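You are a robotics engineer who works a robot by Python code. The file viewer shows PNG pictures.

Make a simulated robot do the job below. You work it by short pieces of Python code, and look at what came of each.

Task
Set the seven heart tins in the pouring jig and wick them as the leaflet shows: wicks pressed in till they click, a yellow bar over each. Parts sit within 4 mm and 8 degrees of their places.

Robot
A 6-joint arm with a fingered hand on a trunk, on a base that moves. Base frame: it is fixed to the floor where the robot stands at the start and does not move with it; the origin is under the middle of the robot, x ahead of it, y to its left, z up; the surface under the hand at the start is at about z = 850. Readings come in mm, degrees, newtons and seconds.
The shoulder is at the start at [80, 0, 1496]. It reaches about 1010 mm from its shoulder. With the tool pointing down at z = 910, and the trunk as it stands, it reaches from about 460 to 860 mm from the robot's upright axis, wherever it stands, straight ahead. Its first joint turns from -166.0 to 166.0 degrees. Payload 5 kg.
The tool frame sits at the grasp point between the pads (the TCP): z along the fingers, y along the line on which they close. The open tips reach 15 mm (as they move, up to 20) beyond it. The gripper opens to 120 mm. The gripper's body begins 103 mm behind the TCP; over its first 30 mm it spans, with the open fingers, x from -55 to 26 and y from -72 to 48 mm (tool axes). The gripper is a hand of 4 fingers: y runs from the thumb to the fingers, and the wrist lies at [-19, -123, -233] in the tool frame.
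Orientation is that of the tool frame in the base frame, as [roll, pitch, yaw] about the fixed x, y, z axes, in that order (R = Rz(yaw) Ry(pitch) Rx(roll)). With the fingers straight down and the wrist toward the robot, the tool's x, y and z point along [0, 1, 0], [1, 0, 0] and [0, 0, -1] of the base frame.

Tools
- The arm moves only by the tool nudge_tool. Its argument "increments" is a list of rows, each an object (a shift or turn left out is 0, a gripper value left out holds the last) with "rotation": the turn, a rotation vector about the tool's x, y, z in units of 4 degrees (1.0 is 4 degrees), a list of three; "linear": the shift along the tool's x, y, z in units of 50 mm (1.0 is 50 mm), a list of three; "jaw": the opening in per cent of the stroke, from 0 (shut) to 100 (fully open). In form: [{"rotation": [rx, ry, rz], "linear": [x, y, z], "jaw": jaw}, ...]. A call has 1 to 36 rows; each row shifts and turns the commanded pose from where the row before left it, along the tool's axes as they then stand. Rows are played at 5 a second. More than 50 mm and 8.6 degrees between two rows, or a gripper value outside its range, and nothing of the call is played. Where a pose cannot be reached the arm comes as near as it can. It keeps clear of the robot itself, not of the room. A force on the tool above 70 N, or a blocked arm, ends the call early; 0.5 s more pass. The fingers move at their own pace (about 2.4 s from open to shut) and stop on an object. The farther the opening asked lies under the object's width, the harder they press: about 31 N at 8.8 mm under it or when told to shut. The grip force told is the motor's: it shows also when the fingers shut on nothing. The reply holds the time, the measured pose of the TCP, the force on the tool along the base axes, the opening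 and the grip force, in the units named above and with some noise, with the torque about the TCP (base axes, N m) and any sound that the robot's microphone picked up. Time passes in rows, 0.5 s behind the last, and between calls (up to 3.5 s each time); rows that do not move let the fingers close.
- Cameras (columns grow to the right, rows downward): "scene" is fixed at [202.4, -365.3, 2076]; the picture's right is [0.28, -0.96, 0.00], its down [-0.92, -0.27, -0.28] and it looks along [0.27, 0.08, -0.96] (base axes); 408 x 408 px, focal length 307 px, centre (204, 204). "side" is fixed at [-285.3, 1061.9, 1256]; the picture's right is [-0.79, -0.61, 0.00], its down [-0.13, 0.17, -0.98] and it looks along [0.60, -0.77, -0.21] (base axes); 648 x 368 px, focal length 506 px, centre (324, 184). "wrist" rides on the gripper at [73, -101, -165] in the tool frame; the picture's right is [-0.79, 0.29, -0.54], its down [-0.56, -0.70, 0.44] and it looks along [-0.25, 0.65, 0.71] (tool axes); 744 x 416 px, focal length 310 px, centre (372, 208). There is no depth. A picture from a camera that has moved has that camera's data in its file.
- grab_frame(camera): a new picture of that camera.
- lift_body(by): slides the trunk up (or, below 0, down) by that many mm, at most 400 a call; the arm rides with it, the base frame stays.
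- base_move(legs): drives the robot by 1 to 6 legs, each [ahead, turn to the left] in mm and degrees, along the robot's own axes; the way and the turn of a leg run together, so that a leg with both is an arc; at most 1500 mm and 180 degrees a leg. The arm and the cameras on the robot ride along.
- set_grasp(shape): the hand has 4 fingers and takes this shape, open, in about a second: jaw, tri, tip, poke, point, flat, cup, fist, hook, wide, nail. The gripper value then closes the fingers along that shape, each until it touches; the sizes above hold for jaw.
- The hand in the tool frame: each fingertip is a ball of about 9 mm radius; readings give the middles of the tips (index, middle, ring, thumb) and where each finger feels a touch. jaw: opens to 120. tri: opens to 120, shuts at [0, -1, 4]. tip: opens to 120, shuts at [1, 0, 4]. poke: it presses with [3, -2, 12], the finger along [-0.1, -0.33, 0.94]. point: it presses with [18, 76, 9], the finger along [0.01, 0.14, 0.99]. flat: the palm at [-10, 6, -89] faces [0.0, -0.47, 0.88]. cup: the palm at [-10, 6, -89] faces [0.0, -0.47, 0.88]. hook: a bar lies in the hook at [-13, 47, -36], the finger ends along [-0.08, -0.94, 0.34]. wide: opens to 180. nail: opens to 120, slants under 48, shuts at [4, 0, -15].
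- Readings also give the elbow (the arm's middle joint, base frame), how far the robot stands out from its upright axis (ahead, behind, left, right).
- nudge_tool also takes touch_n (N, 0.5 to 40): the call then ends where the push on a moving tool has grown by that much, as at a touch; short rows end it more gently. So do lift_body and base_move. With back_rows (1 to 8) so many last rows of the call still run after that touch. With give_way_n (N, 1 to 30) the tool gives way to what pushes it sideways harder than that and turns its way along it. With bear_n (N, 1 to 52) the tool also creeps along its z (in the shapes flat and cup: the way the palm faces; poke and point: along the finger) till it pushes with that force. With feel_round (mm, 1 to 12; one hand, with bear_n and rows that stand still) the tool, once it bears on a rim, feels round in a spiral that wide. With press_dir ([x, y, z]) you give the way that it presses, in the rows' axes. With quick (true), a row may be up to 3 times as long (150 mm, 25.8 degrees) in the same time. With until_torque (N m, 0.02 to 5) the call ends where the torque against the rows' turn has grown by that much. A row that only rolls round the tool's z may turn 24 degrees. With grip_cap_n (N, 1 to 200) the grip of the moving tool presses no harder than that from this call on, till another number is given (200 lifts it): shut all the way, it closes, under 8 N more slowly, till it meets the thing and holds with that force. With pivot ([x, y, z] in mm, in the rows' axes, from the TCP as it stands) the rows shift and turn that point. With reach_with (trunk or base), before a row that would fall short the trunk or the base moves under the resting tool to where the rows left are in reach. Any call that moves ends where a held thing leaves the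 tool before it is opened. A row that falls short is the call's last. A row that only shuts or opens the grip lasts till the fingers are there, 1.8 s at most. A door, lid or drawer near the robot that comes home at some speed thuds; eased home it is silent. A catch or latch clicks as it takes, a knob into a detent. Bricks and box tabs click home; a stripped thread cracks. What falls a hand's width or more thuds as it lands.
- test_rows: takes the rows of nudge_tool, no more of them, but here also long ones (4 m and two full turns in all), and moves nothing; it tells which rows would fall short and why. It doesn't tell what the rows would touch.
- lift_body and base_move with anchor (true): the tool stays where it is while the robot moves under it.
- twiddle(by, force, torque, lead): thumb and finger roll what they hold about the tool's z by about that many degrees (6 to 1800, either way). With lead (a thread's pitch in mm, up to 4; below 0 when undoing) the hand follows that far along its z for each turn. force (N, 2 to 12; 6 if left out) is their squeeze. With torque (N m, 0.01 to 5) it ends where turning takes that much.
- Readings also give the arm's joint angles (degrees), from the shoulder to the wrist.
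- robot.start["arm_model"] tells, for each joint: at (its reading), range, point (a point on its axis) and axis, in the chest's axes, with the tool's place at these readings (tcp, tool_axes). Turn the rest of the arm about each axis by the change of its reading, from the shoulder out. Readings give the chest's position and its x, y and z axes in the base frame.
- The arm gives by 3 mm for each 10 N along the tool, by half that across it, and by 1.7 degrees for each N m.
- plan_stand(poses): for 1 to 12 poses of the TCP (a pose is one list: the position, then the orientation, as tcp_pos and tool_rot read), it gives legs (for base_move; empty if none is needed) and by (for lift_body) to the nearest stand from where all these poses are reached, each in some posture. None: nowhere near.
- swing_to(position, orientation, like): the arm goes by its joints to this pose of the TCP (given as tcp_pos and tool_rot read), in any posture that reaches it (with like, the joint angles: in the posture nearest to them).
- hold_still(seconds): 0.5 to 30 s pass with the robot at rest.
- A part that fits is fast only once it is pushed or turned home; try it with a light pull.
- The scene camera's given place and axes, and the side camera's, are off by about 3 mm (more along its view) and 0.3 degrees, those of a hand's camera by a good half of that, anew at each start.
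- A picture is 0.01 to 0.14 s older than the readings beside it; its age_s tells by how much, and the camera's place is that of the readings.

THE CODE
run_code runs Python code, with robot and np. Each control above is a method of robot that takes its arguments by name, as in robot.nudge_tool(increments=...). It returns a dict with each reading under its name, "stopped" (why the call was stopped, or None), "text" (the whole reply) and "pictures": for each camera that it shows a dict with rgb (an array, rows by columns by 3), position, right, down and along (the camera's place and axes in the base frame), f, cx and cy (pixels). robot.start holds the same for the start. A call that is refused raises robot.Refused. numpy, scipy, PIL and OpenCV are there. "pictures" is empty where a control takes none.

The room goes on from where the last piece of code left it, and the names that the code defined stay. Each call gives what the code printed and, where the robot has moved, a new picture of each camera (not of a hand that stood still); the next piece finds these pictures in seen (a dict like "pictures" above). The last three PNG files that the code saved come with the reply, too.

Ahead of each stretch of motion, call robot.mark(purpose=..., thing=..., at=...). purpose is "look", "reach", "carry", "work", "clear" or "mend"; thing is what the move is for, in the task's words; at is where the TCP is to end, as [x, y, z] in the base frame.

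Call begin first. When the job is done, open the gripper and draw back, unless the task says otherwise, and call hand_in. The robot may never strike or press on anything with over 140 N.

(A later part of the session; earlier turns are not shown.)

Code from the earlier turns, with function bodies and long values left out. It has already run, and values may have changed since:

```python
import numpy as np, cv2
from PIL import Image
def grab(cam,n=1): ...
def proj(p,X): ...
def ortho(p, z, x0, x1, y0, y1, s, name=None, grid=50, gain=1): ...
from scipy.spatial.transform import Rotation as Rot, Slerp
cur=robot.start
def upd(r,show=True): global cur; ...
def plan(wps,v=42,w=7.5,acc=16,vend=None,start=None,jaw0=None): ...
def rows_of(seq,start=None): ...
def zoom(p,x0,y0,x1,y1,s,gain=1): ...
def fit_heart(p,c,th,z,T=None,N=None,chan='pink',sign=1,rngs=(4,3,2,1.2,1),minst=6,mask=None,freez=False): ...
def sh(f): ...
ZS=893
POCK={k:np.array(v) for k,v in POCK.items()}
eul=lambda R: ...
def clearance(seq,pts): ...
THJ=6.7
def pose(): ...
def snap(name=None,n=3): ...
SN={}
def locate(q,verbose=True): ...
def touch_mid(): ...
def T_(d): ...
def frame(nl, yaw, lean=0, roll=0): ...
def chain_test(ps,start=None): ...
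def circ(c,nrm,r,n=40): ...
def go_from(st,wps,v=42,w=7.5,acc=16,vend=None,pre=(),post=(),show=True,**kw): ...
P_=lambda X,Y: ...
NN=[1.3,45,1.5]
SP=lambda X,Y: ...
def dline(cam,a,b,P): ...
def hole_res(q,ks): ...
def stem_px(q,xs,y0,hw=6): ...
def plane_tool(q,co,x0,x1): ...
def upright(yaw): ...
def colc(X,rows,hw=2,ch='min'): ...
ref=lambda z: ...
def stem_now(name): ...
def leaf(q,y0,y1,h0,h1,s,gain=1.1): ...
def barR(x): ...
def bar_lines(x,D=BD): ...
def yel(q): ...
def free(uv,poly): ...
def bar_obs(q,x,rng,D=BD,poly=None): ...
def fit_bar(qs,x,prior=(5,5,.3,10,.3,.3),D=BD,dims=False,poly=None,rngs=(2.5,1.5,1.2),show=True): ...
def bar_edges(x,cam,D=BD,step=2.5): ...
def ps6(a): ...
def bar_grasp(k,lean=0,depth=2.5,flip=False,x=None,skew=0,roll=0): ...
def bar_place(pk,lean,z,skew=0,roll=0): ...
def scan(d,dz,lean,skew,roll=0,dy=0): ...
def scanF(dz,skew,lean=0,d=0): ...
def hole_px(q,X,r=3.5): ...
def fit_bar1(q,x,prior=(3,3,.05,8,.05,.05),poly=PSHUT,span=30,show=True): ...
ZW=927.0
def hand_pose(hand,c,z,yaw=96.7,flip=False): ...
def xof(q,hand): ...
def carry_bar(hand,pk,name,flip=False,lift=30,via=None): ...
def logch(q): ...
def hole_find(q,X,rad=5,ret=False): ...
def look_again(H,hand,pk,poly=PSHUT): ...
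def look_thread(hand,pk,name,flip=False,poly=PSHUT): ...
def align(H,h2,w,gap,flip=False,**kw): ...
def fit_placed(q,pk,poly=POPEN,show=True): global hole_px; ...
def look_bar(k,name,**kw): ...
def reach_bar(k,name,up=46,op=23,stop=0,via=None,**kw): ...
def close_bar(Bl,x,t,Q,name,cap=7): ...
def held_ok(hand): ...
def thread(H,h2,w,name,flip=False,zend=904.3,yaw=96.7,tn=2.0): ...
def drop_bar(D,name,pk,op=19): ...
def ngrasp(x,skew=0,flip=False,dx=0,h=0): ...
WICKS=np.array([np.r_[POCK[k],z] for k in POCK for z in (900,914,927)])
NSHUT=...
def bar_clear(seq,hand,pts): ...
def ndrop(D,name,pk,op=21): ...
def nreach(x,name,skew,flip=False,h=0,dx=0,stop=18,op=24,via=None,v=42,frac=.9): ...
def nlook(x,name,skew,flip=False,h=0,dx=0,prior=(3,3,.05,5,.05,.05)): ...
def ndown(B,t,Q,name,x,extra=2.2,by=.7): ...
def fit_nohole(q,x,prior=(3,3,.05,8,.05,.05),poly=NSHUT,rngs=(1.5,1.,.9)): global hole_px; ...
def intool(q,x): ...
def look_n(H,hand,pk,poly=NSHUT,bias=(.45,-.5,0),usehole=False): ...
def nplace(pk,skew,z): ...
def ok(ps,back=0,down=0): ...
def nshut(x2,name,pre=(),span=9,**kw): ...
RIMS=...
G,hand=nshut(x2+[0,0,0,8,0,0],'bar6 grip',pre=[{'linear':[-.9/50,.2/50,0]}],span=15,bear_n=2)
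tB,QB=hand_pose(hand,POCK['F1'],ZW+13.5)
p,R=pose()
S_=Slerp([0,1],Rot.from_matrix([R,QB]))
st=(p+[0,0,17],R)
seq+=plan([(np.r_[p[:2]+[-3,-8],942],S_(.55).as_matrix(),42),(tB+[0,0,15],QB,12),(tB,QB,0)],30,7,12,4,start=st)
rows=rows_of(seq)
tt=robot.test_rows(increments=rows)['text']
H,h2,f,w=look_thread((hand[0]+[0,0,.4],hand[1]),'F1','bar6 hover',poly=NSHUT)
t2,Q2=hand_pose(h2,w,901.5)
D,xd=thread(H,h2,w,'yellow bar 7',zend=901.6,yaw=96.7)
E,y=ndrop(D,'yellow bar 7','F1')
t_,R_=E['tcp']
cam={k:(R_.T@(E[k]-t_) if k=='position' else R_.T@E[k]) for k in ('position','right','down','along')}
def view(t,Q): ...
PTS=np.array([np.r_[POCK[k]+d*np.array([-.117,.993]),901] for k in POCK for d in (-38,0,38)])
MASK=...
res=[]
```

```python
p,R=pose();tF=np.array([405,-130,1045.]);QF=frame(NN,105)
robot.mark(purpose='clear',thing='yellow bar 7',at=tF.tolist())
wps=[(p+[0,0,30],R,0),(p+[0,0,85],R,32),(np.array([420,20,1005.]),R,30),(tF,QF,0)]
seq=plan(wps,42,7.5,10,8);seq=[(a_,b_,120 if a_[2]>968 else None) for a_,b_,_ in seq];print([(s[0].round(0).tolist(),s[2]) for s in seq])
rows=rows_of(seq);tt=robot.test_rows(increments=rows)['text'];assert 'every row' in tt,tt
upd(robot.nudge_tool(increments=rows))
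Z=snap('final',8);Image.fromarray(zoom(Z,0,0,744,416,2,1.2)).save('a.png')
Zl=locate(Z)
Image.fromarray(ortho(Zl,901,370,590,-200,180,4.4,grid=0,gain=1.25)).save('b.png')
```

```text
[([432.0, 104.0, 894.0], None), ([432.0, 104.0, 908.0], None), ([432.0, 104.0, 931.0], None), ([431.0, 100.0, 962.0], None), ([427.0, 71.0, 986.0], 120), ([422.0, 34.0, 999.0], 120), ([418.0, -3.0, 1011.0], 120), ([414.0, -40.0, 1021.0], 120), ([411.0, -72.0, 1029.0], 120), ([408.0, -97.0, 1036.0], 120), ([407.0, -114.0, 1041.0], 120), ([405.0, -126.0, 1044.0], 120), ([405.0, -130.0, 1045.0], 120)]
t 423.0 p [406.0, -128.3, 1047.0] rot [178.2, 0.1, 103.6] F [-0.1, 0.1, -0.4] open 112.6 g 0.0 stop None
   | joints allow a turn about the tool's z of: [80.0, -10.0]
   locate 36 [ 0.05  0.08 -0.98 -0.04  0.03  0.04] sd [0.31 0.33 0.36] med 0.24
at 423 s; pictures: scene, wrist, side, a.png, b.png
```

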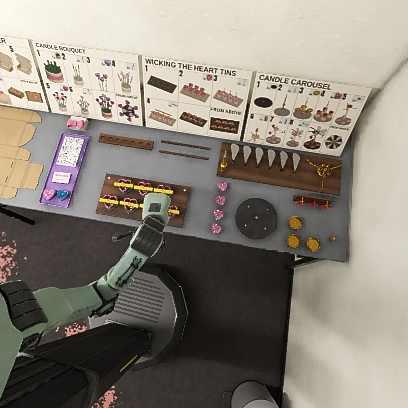

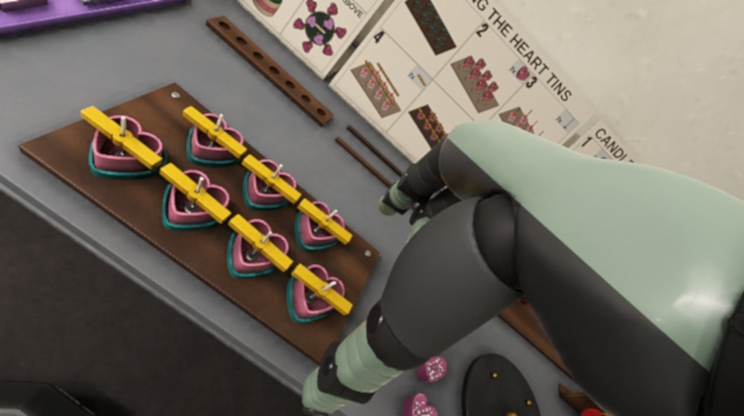

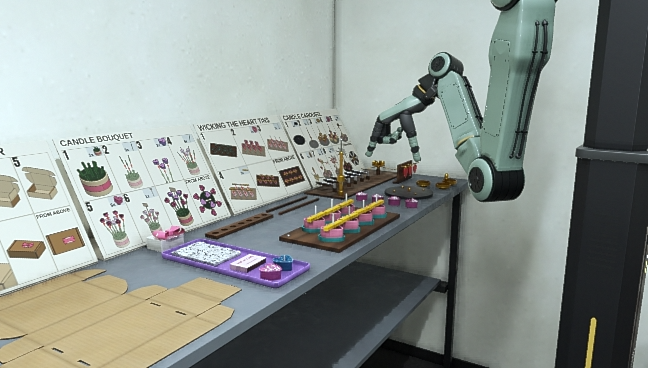

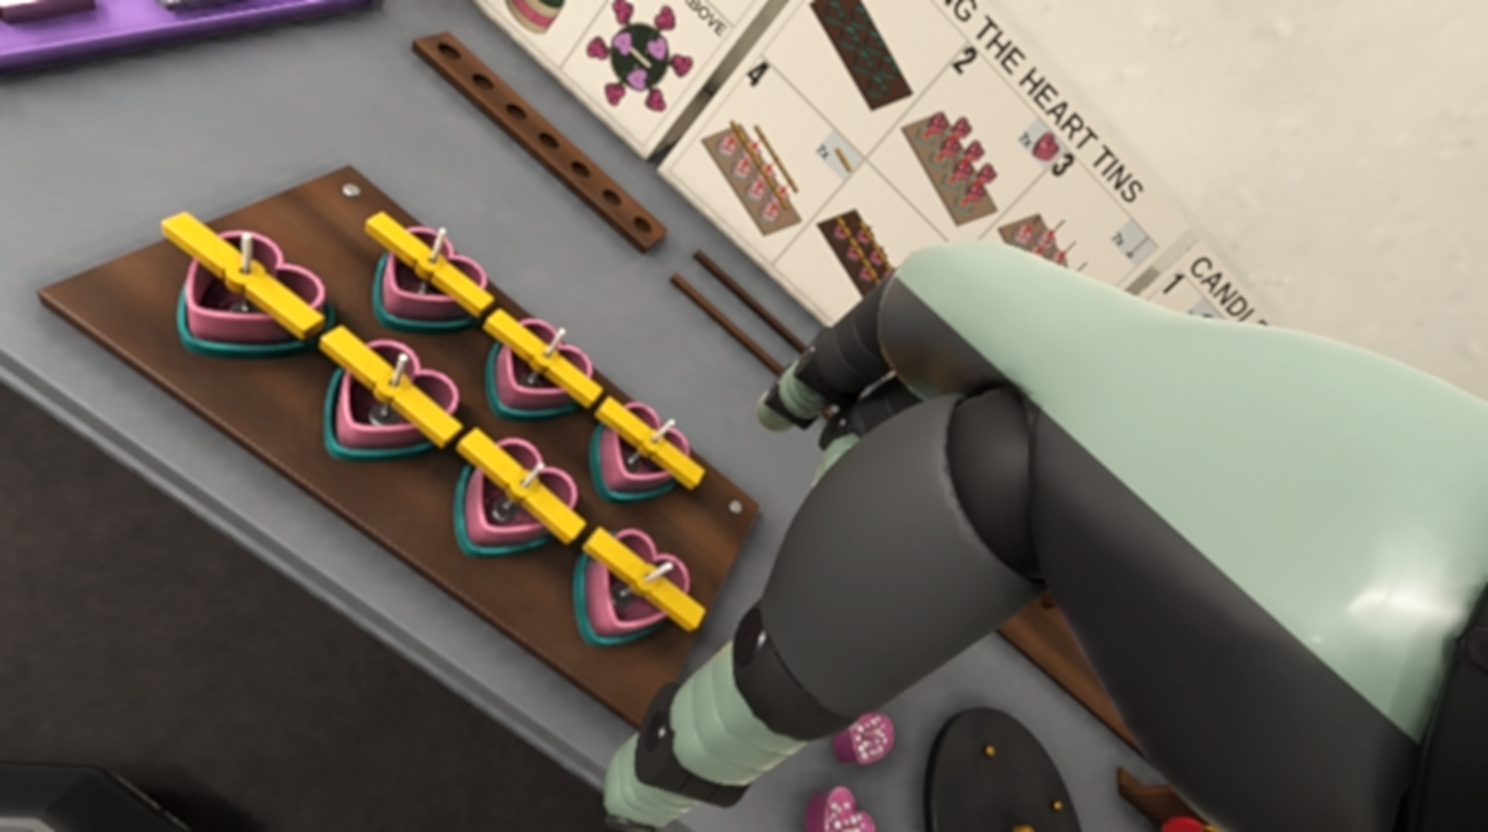

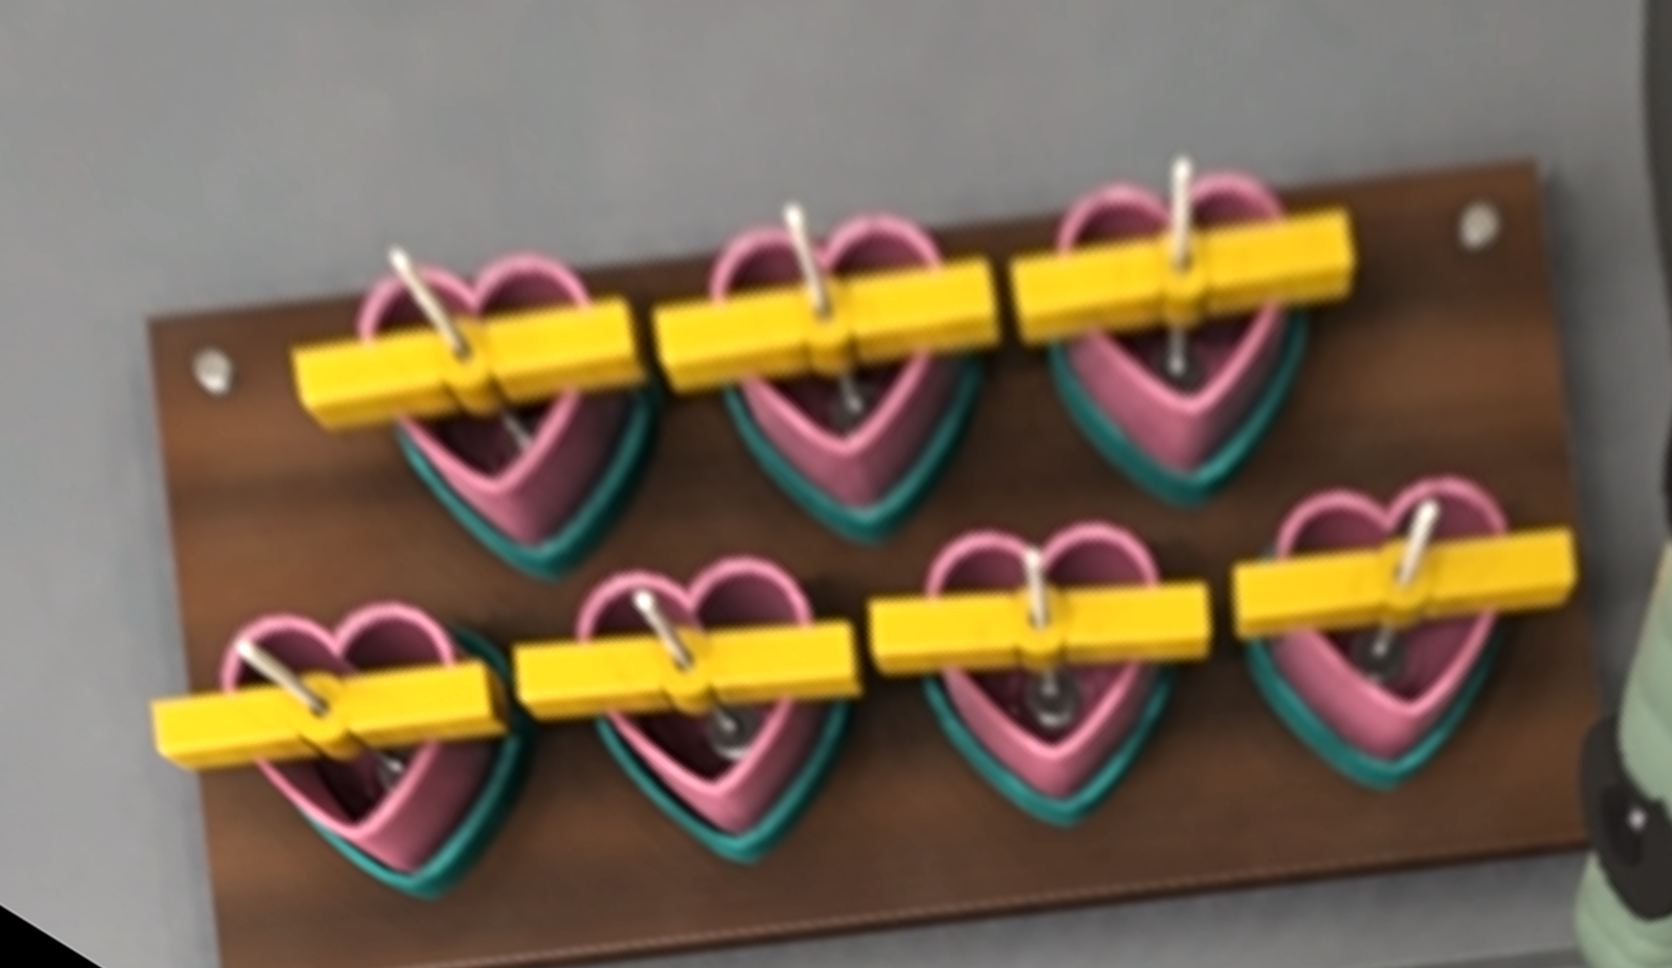

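```python
for pk in ('F1','F2','F3','F4','B1','B2','B3'):
    y=fit_placed(Zl,pk,poly=MASK,show=False)
    hull=cv2.convexHull(proj(Zl,np.vstack([l[0] for l in bar_lines(y)])).astype(np.float32))[:,0]
    f=fit_heart(Zl,POCK[pk],THJ,ZS,mask=lambda p,uv:free(uv,hull))
    print(pk,'bar off',(y[:2]-POCK[pk]).round(1),'turn',round(y[3]-96.7,1),'| tin off',(f['c']-POCK[pk]).round(1),'turn',round(f['th']-THJ,1))
s=grab('scene',4)['rgb'];s0=robot.start['pictures']['scene']['rgb'];c=lambda im:cv2.resize(im[100:270,0:360],None,fx=4.5,fy=4.5,interpolation=cv2.INTER_CUBIC)
Image.fromarray(np.vstack([c(s0),c(s)])).save('a.png')
d=grab('side',4)['rgb'];d0=robot.start['pictures']['side']['rgb'];c=lambda im:cv2.resize(im[120:320,80:480],None,fx=4,fy=4,interpolation=cv2.INTER_CUBIC)
Image.fromarray(np.vstack([c(d0),c(d)])).save('b.png')
q=SN['bar1 down'];Image.fromarray(np.hstack([zoom(q,40,70,280,290,4,1.5),cv2.resize(zoom(q,240,0,340,70,8,1.5),(800,880))])).save('c.png')
```

```text
F1 bar off [0.1 0.5] turn 0.4 | tin off [-0.   0.6] turn -1.0
F2 bar off [ 1. -0.] turn -2.6 | tin off [ 0.6 -1. ] turn 0.9
F3 bar off [0.9 0.4] turn -3.8 | tin off [-0.5 -0.3] turn -2.0
F4 bar off [ 1.6 -0.6] turn -0.3 | tin off [-0.1 -1.1] turn 0.8
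B1 bar off [-0.3  0.1] turn 2.4 | tin off [-0.6 -0.1] turn -1.1
B2 bar off [-0.9  0.1] turn 1.5 | tin off [-0.9 -0.2] turn -1.6
B3 bar off [0.4 0. ] turn 1.8 | tin off [-1.1  0.2] turn 0.8
at 427 s; pictures: a.png, b.png, c.png
```

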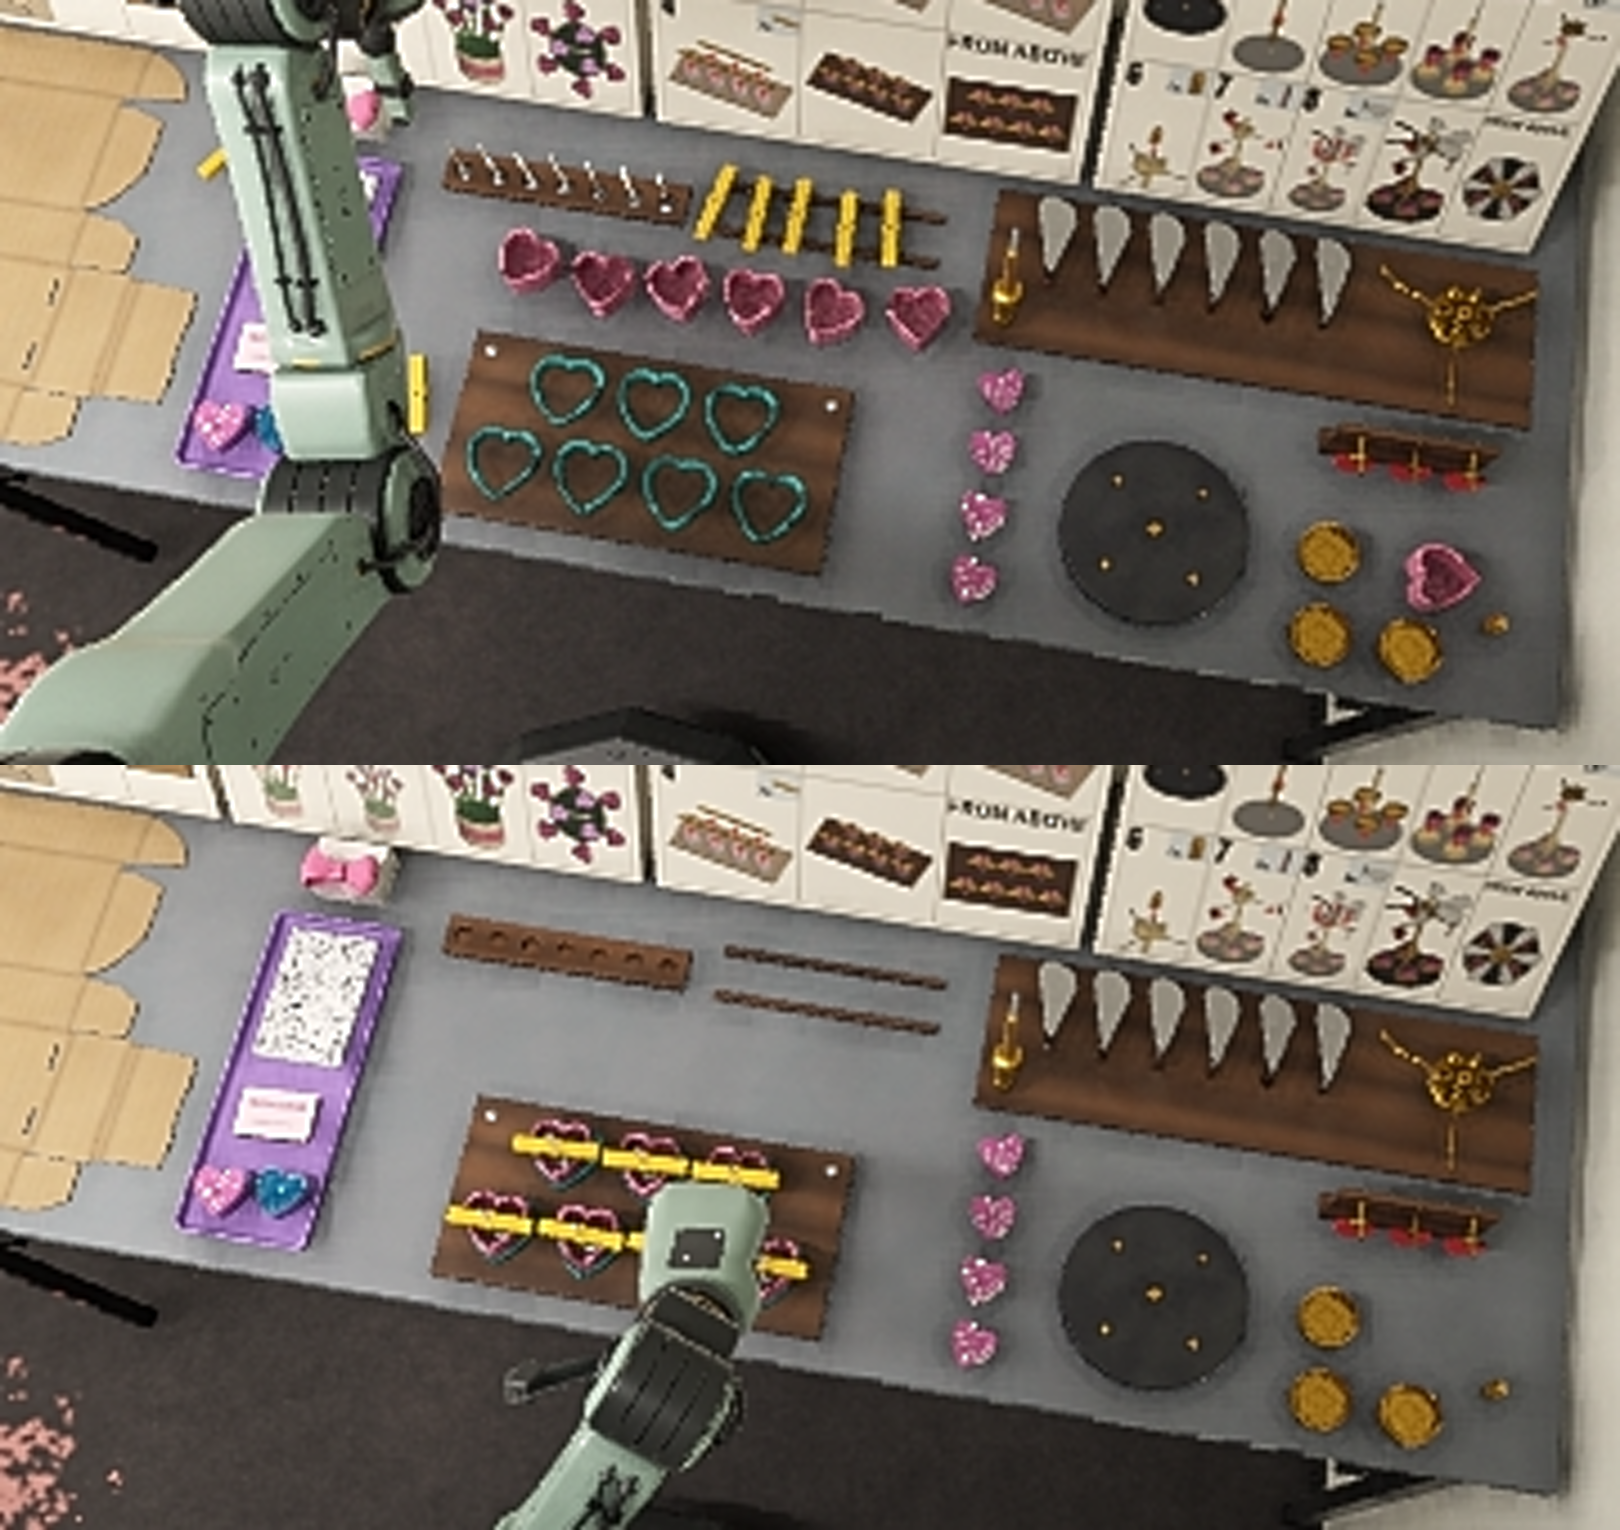

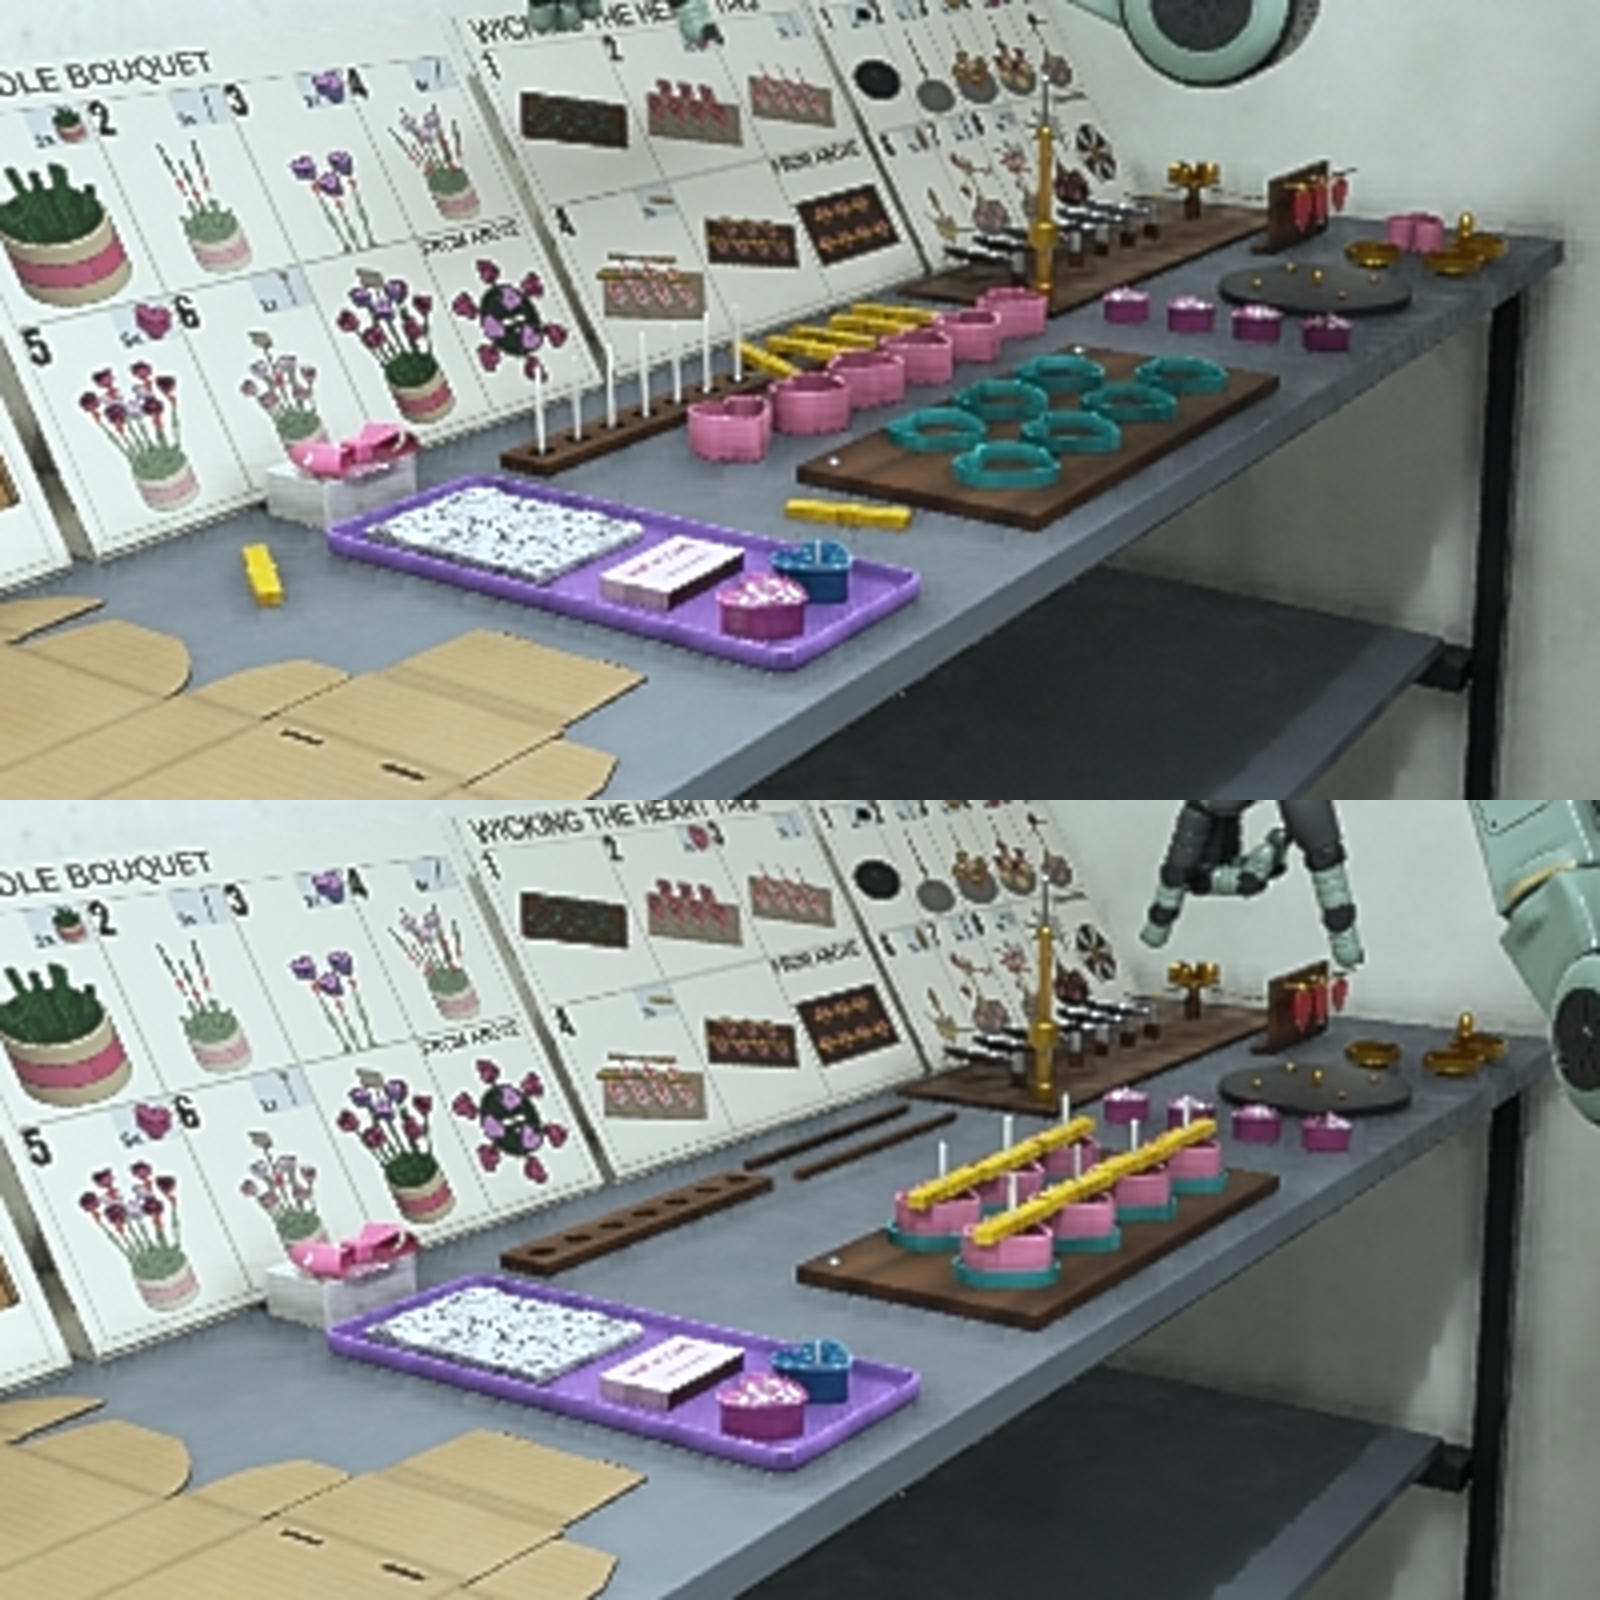

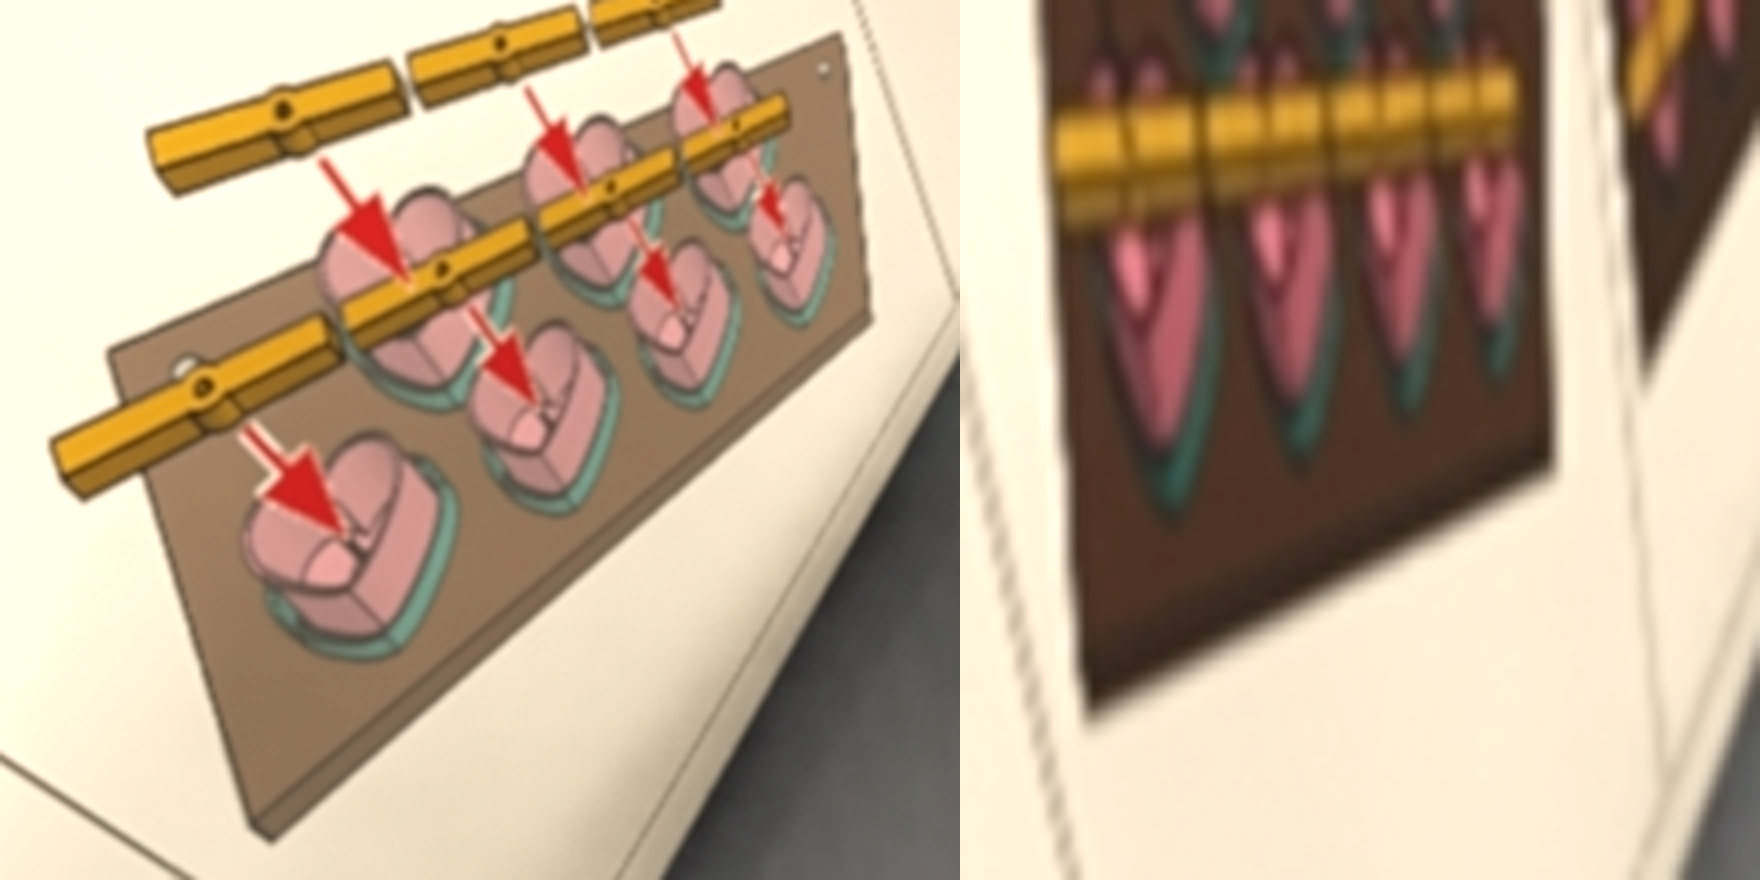

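Request:
hand_in()

```text
Handed in.
```

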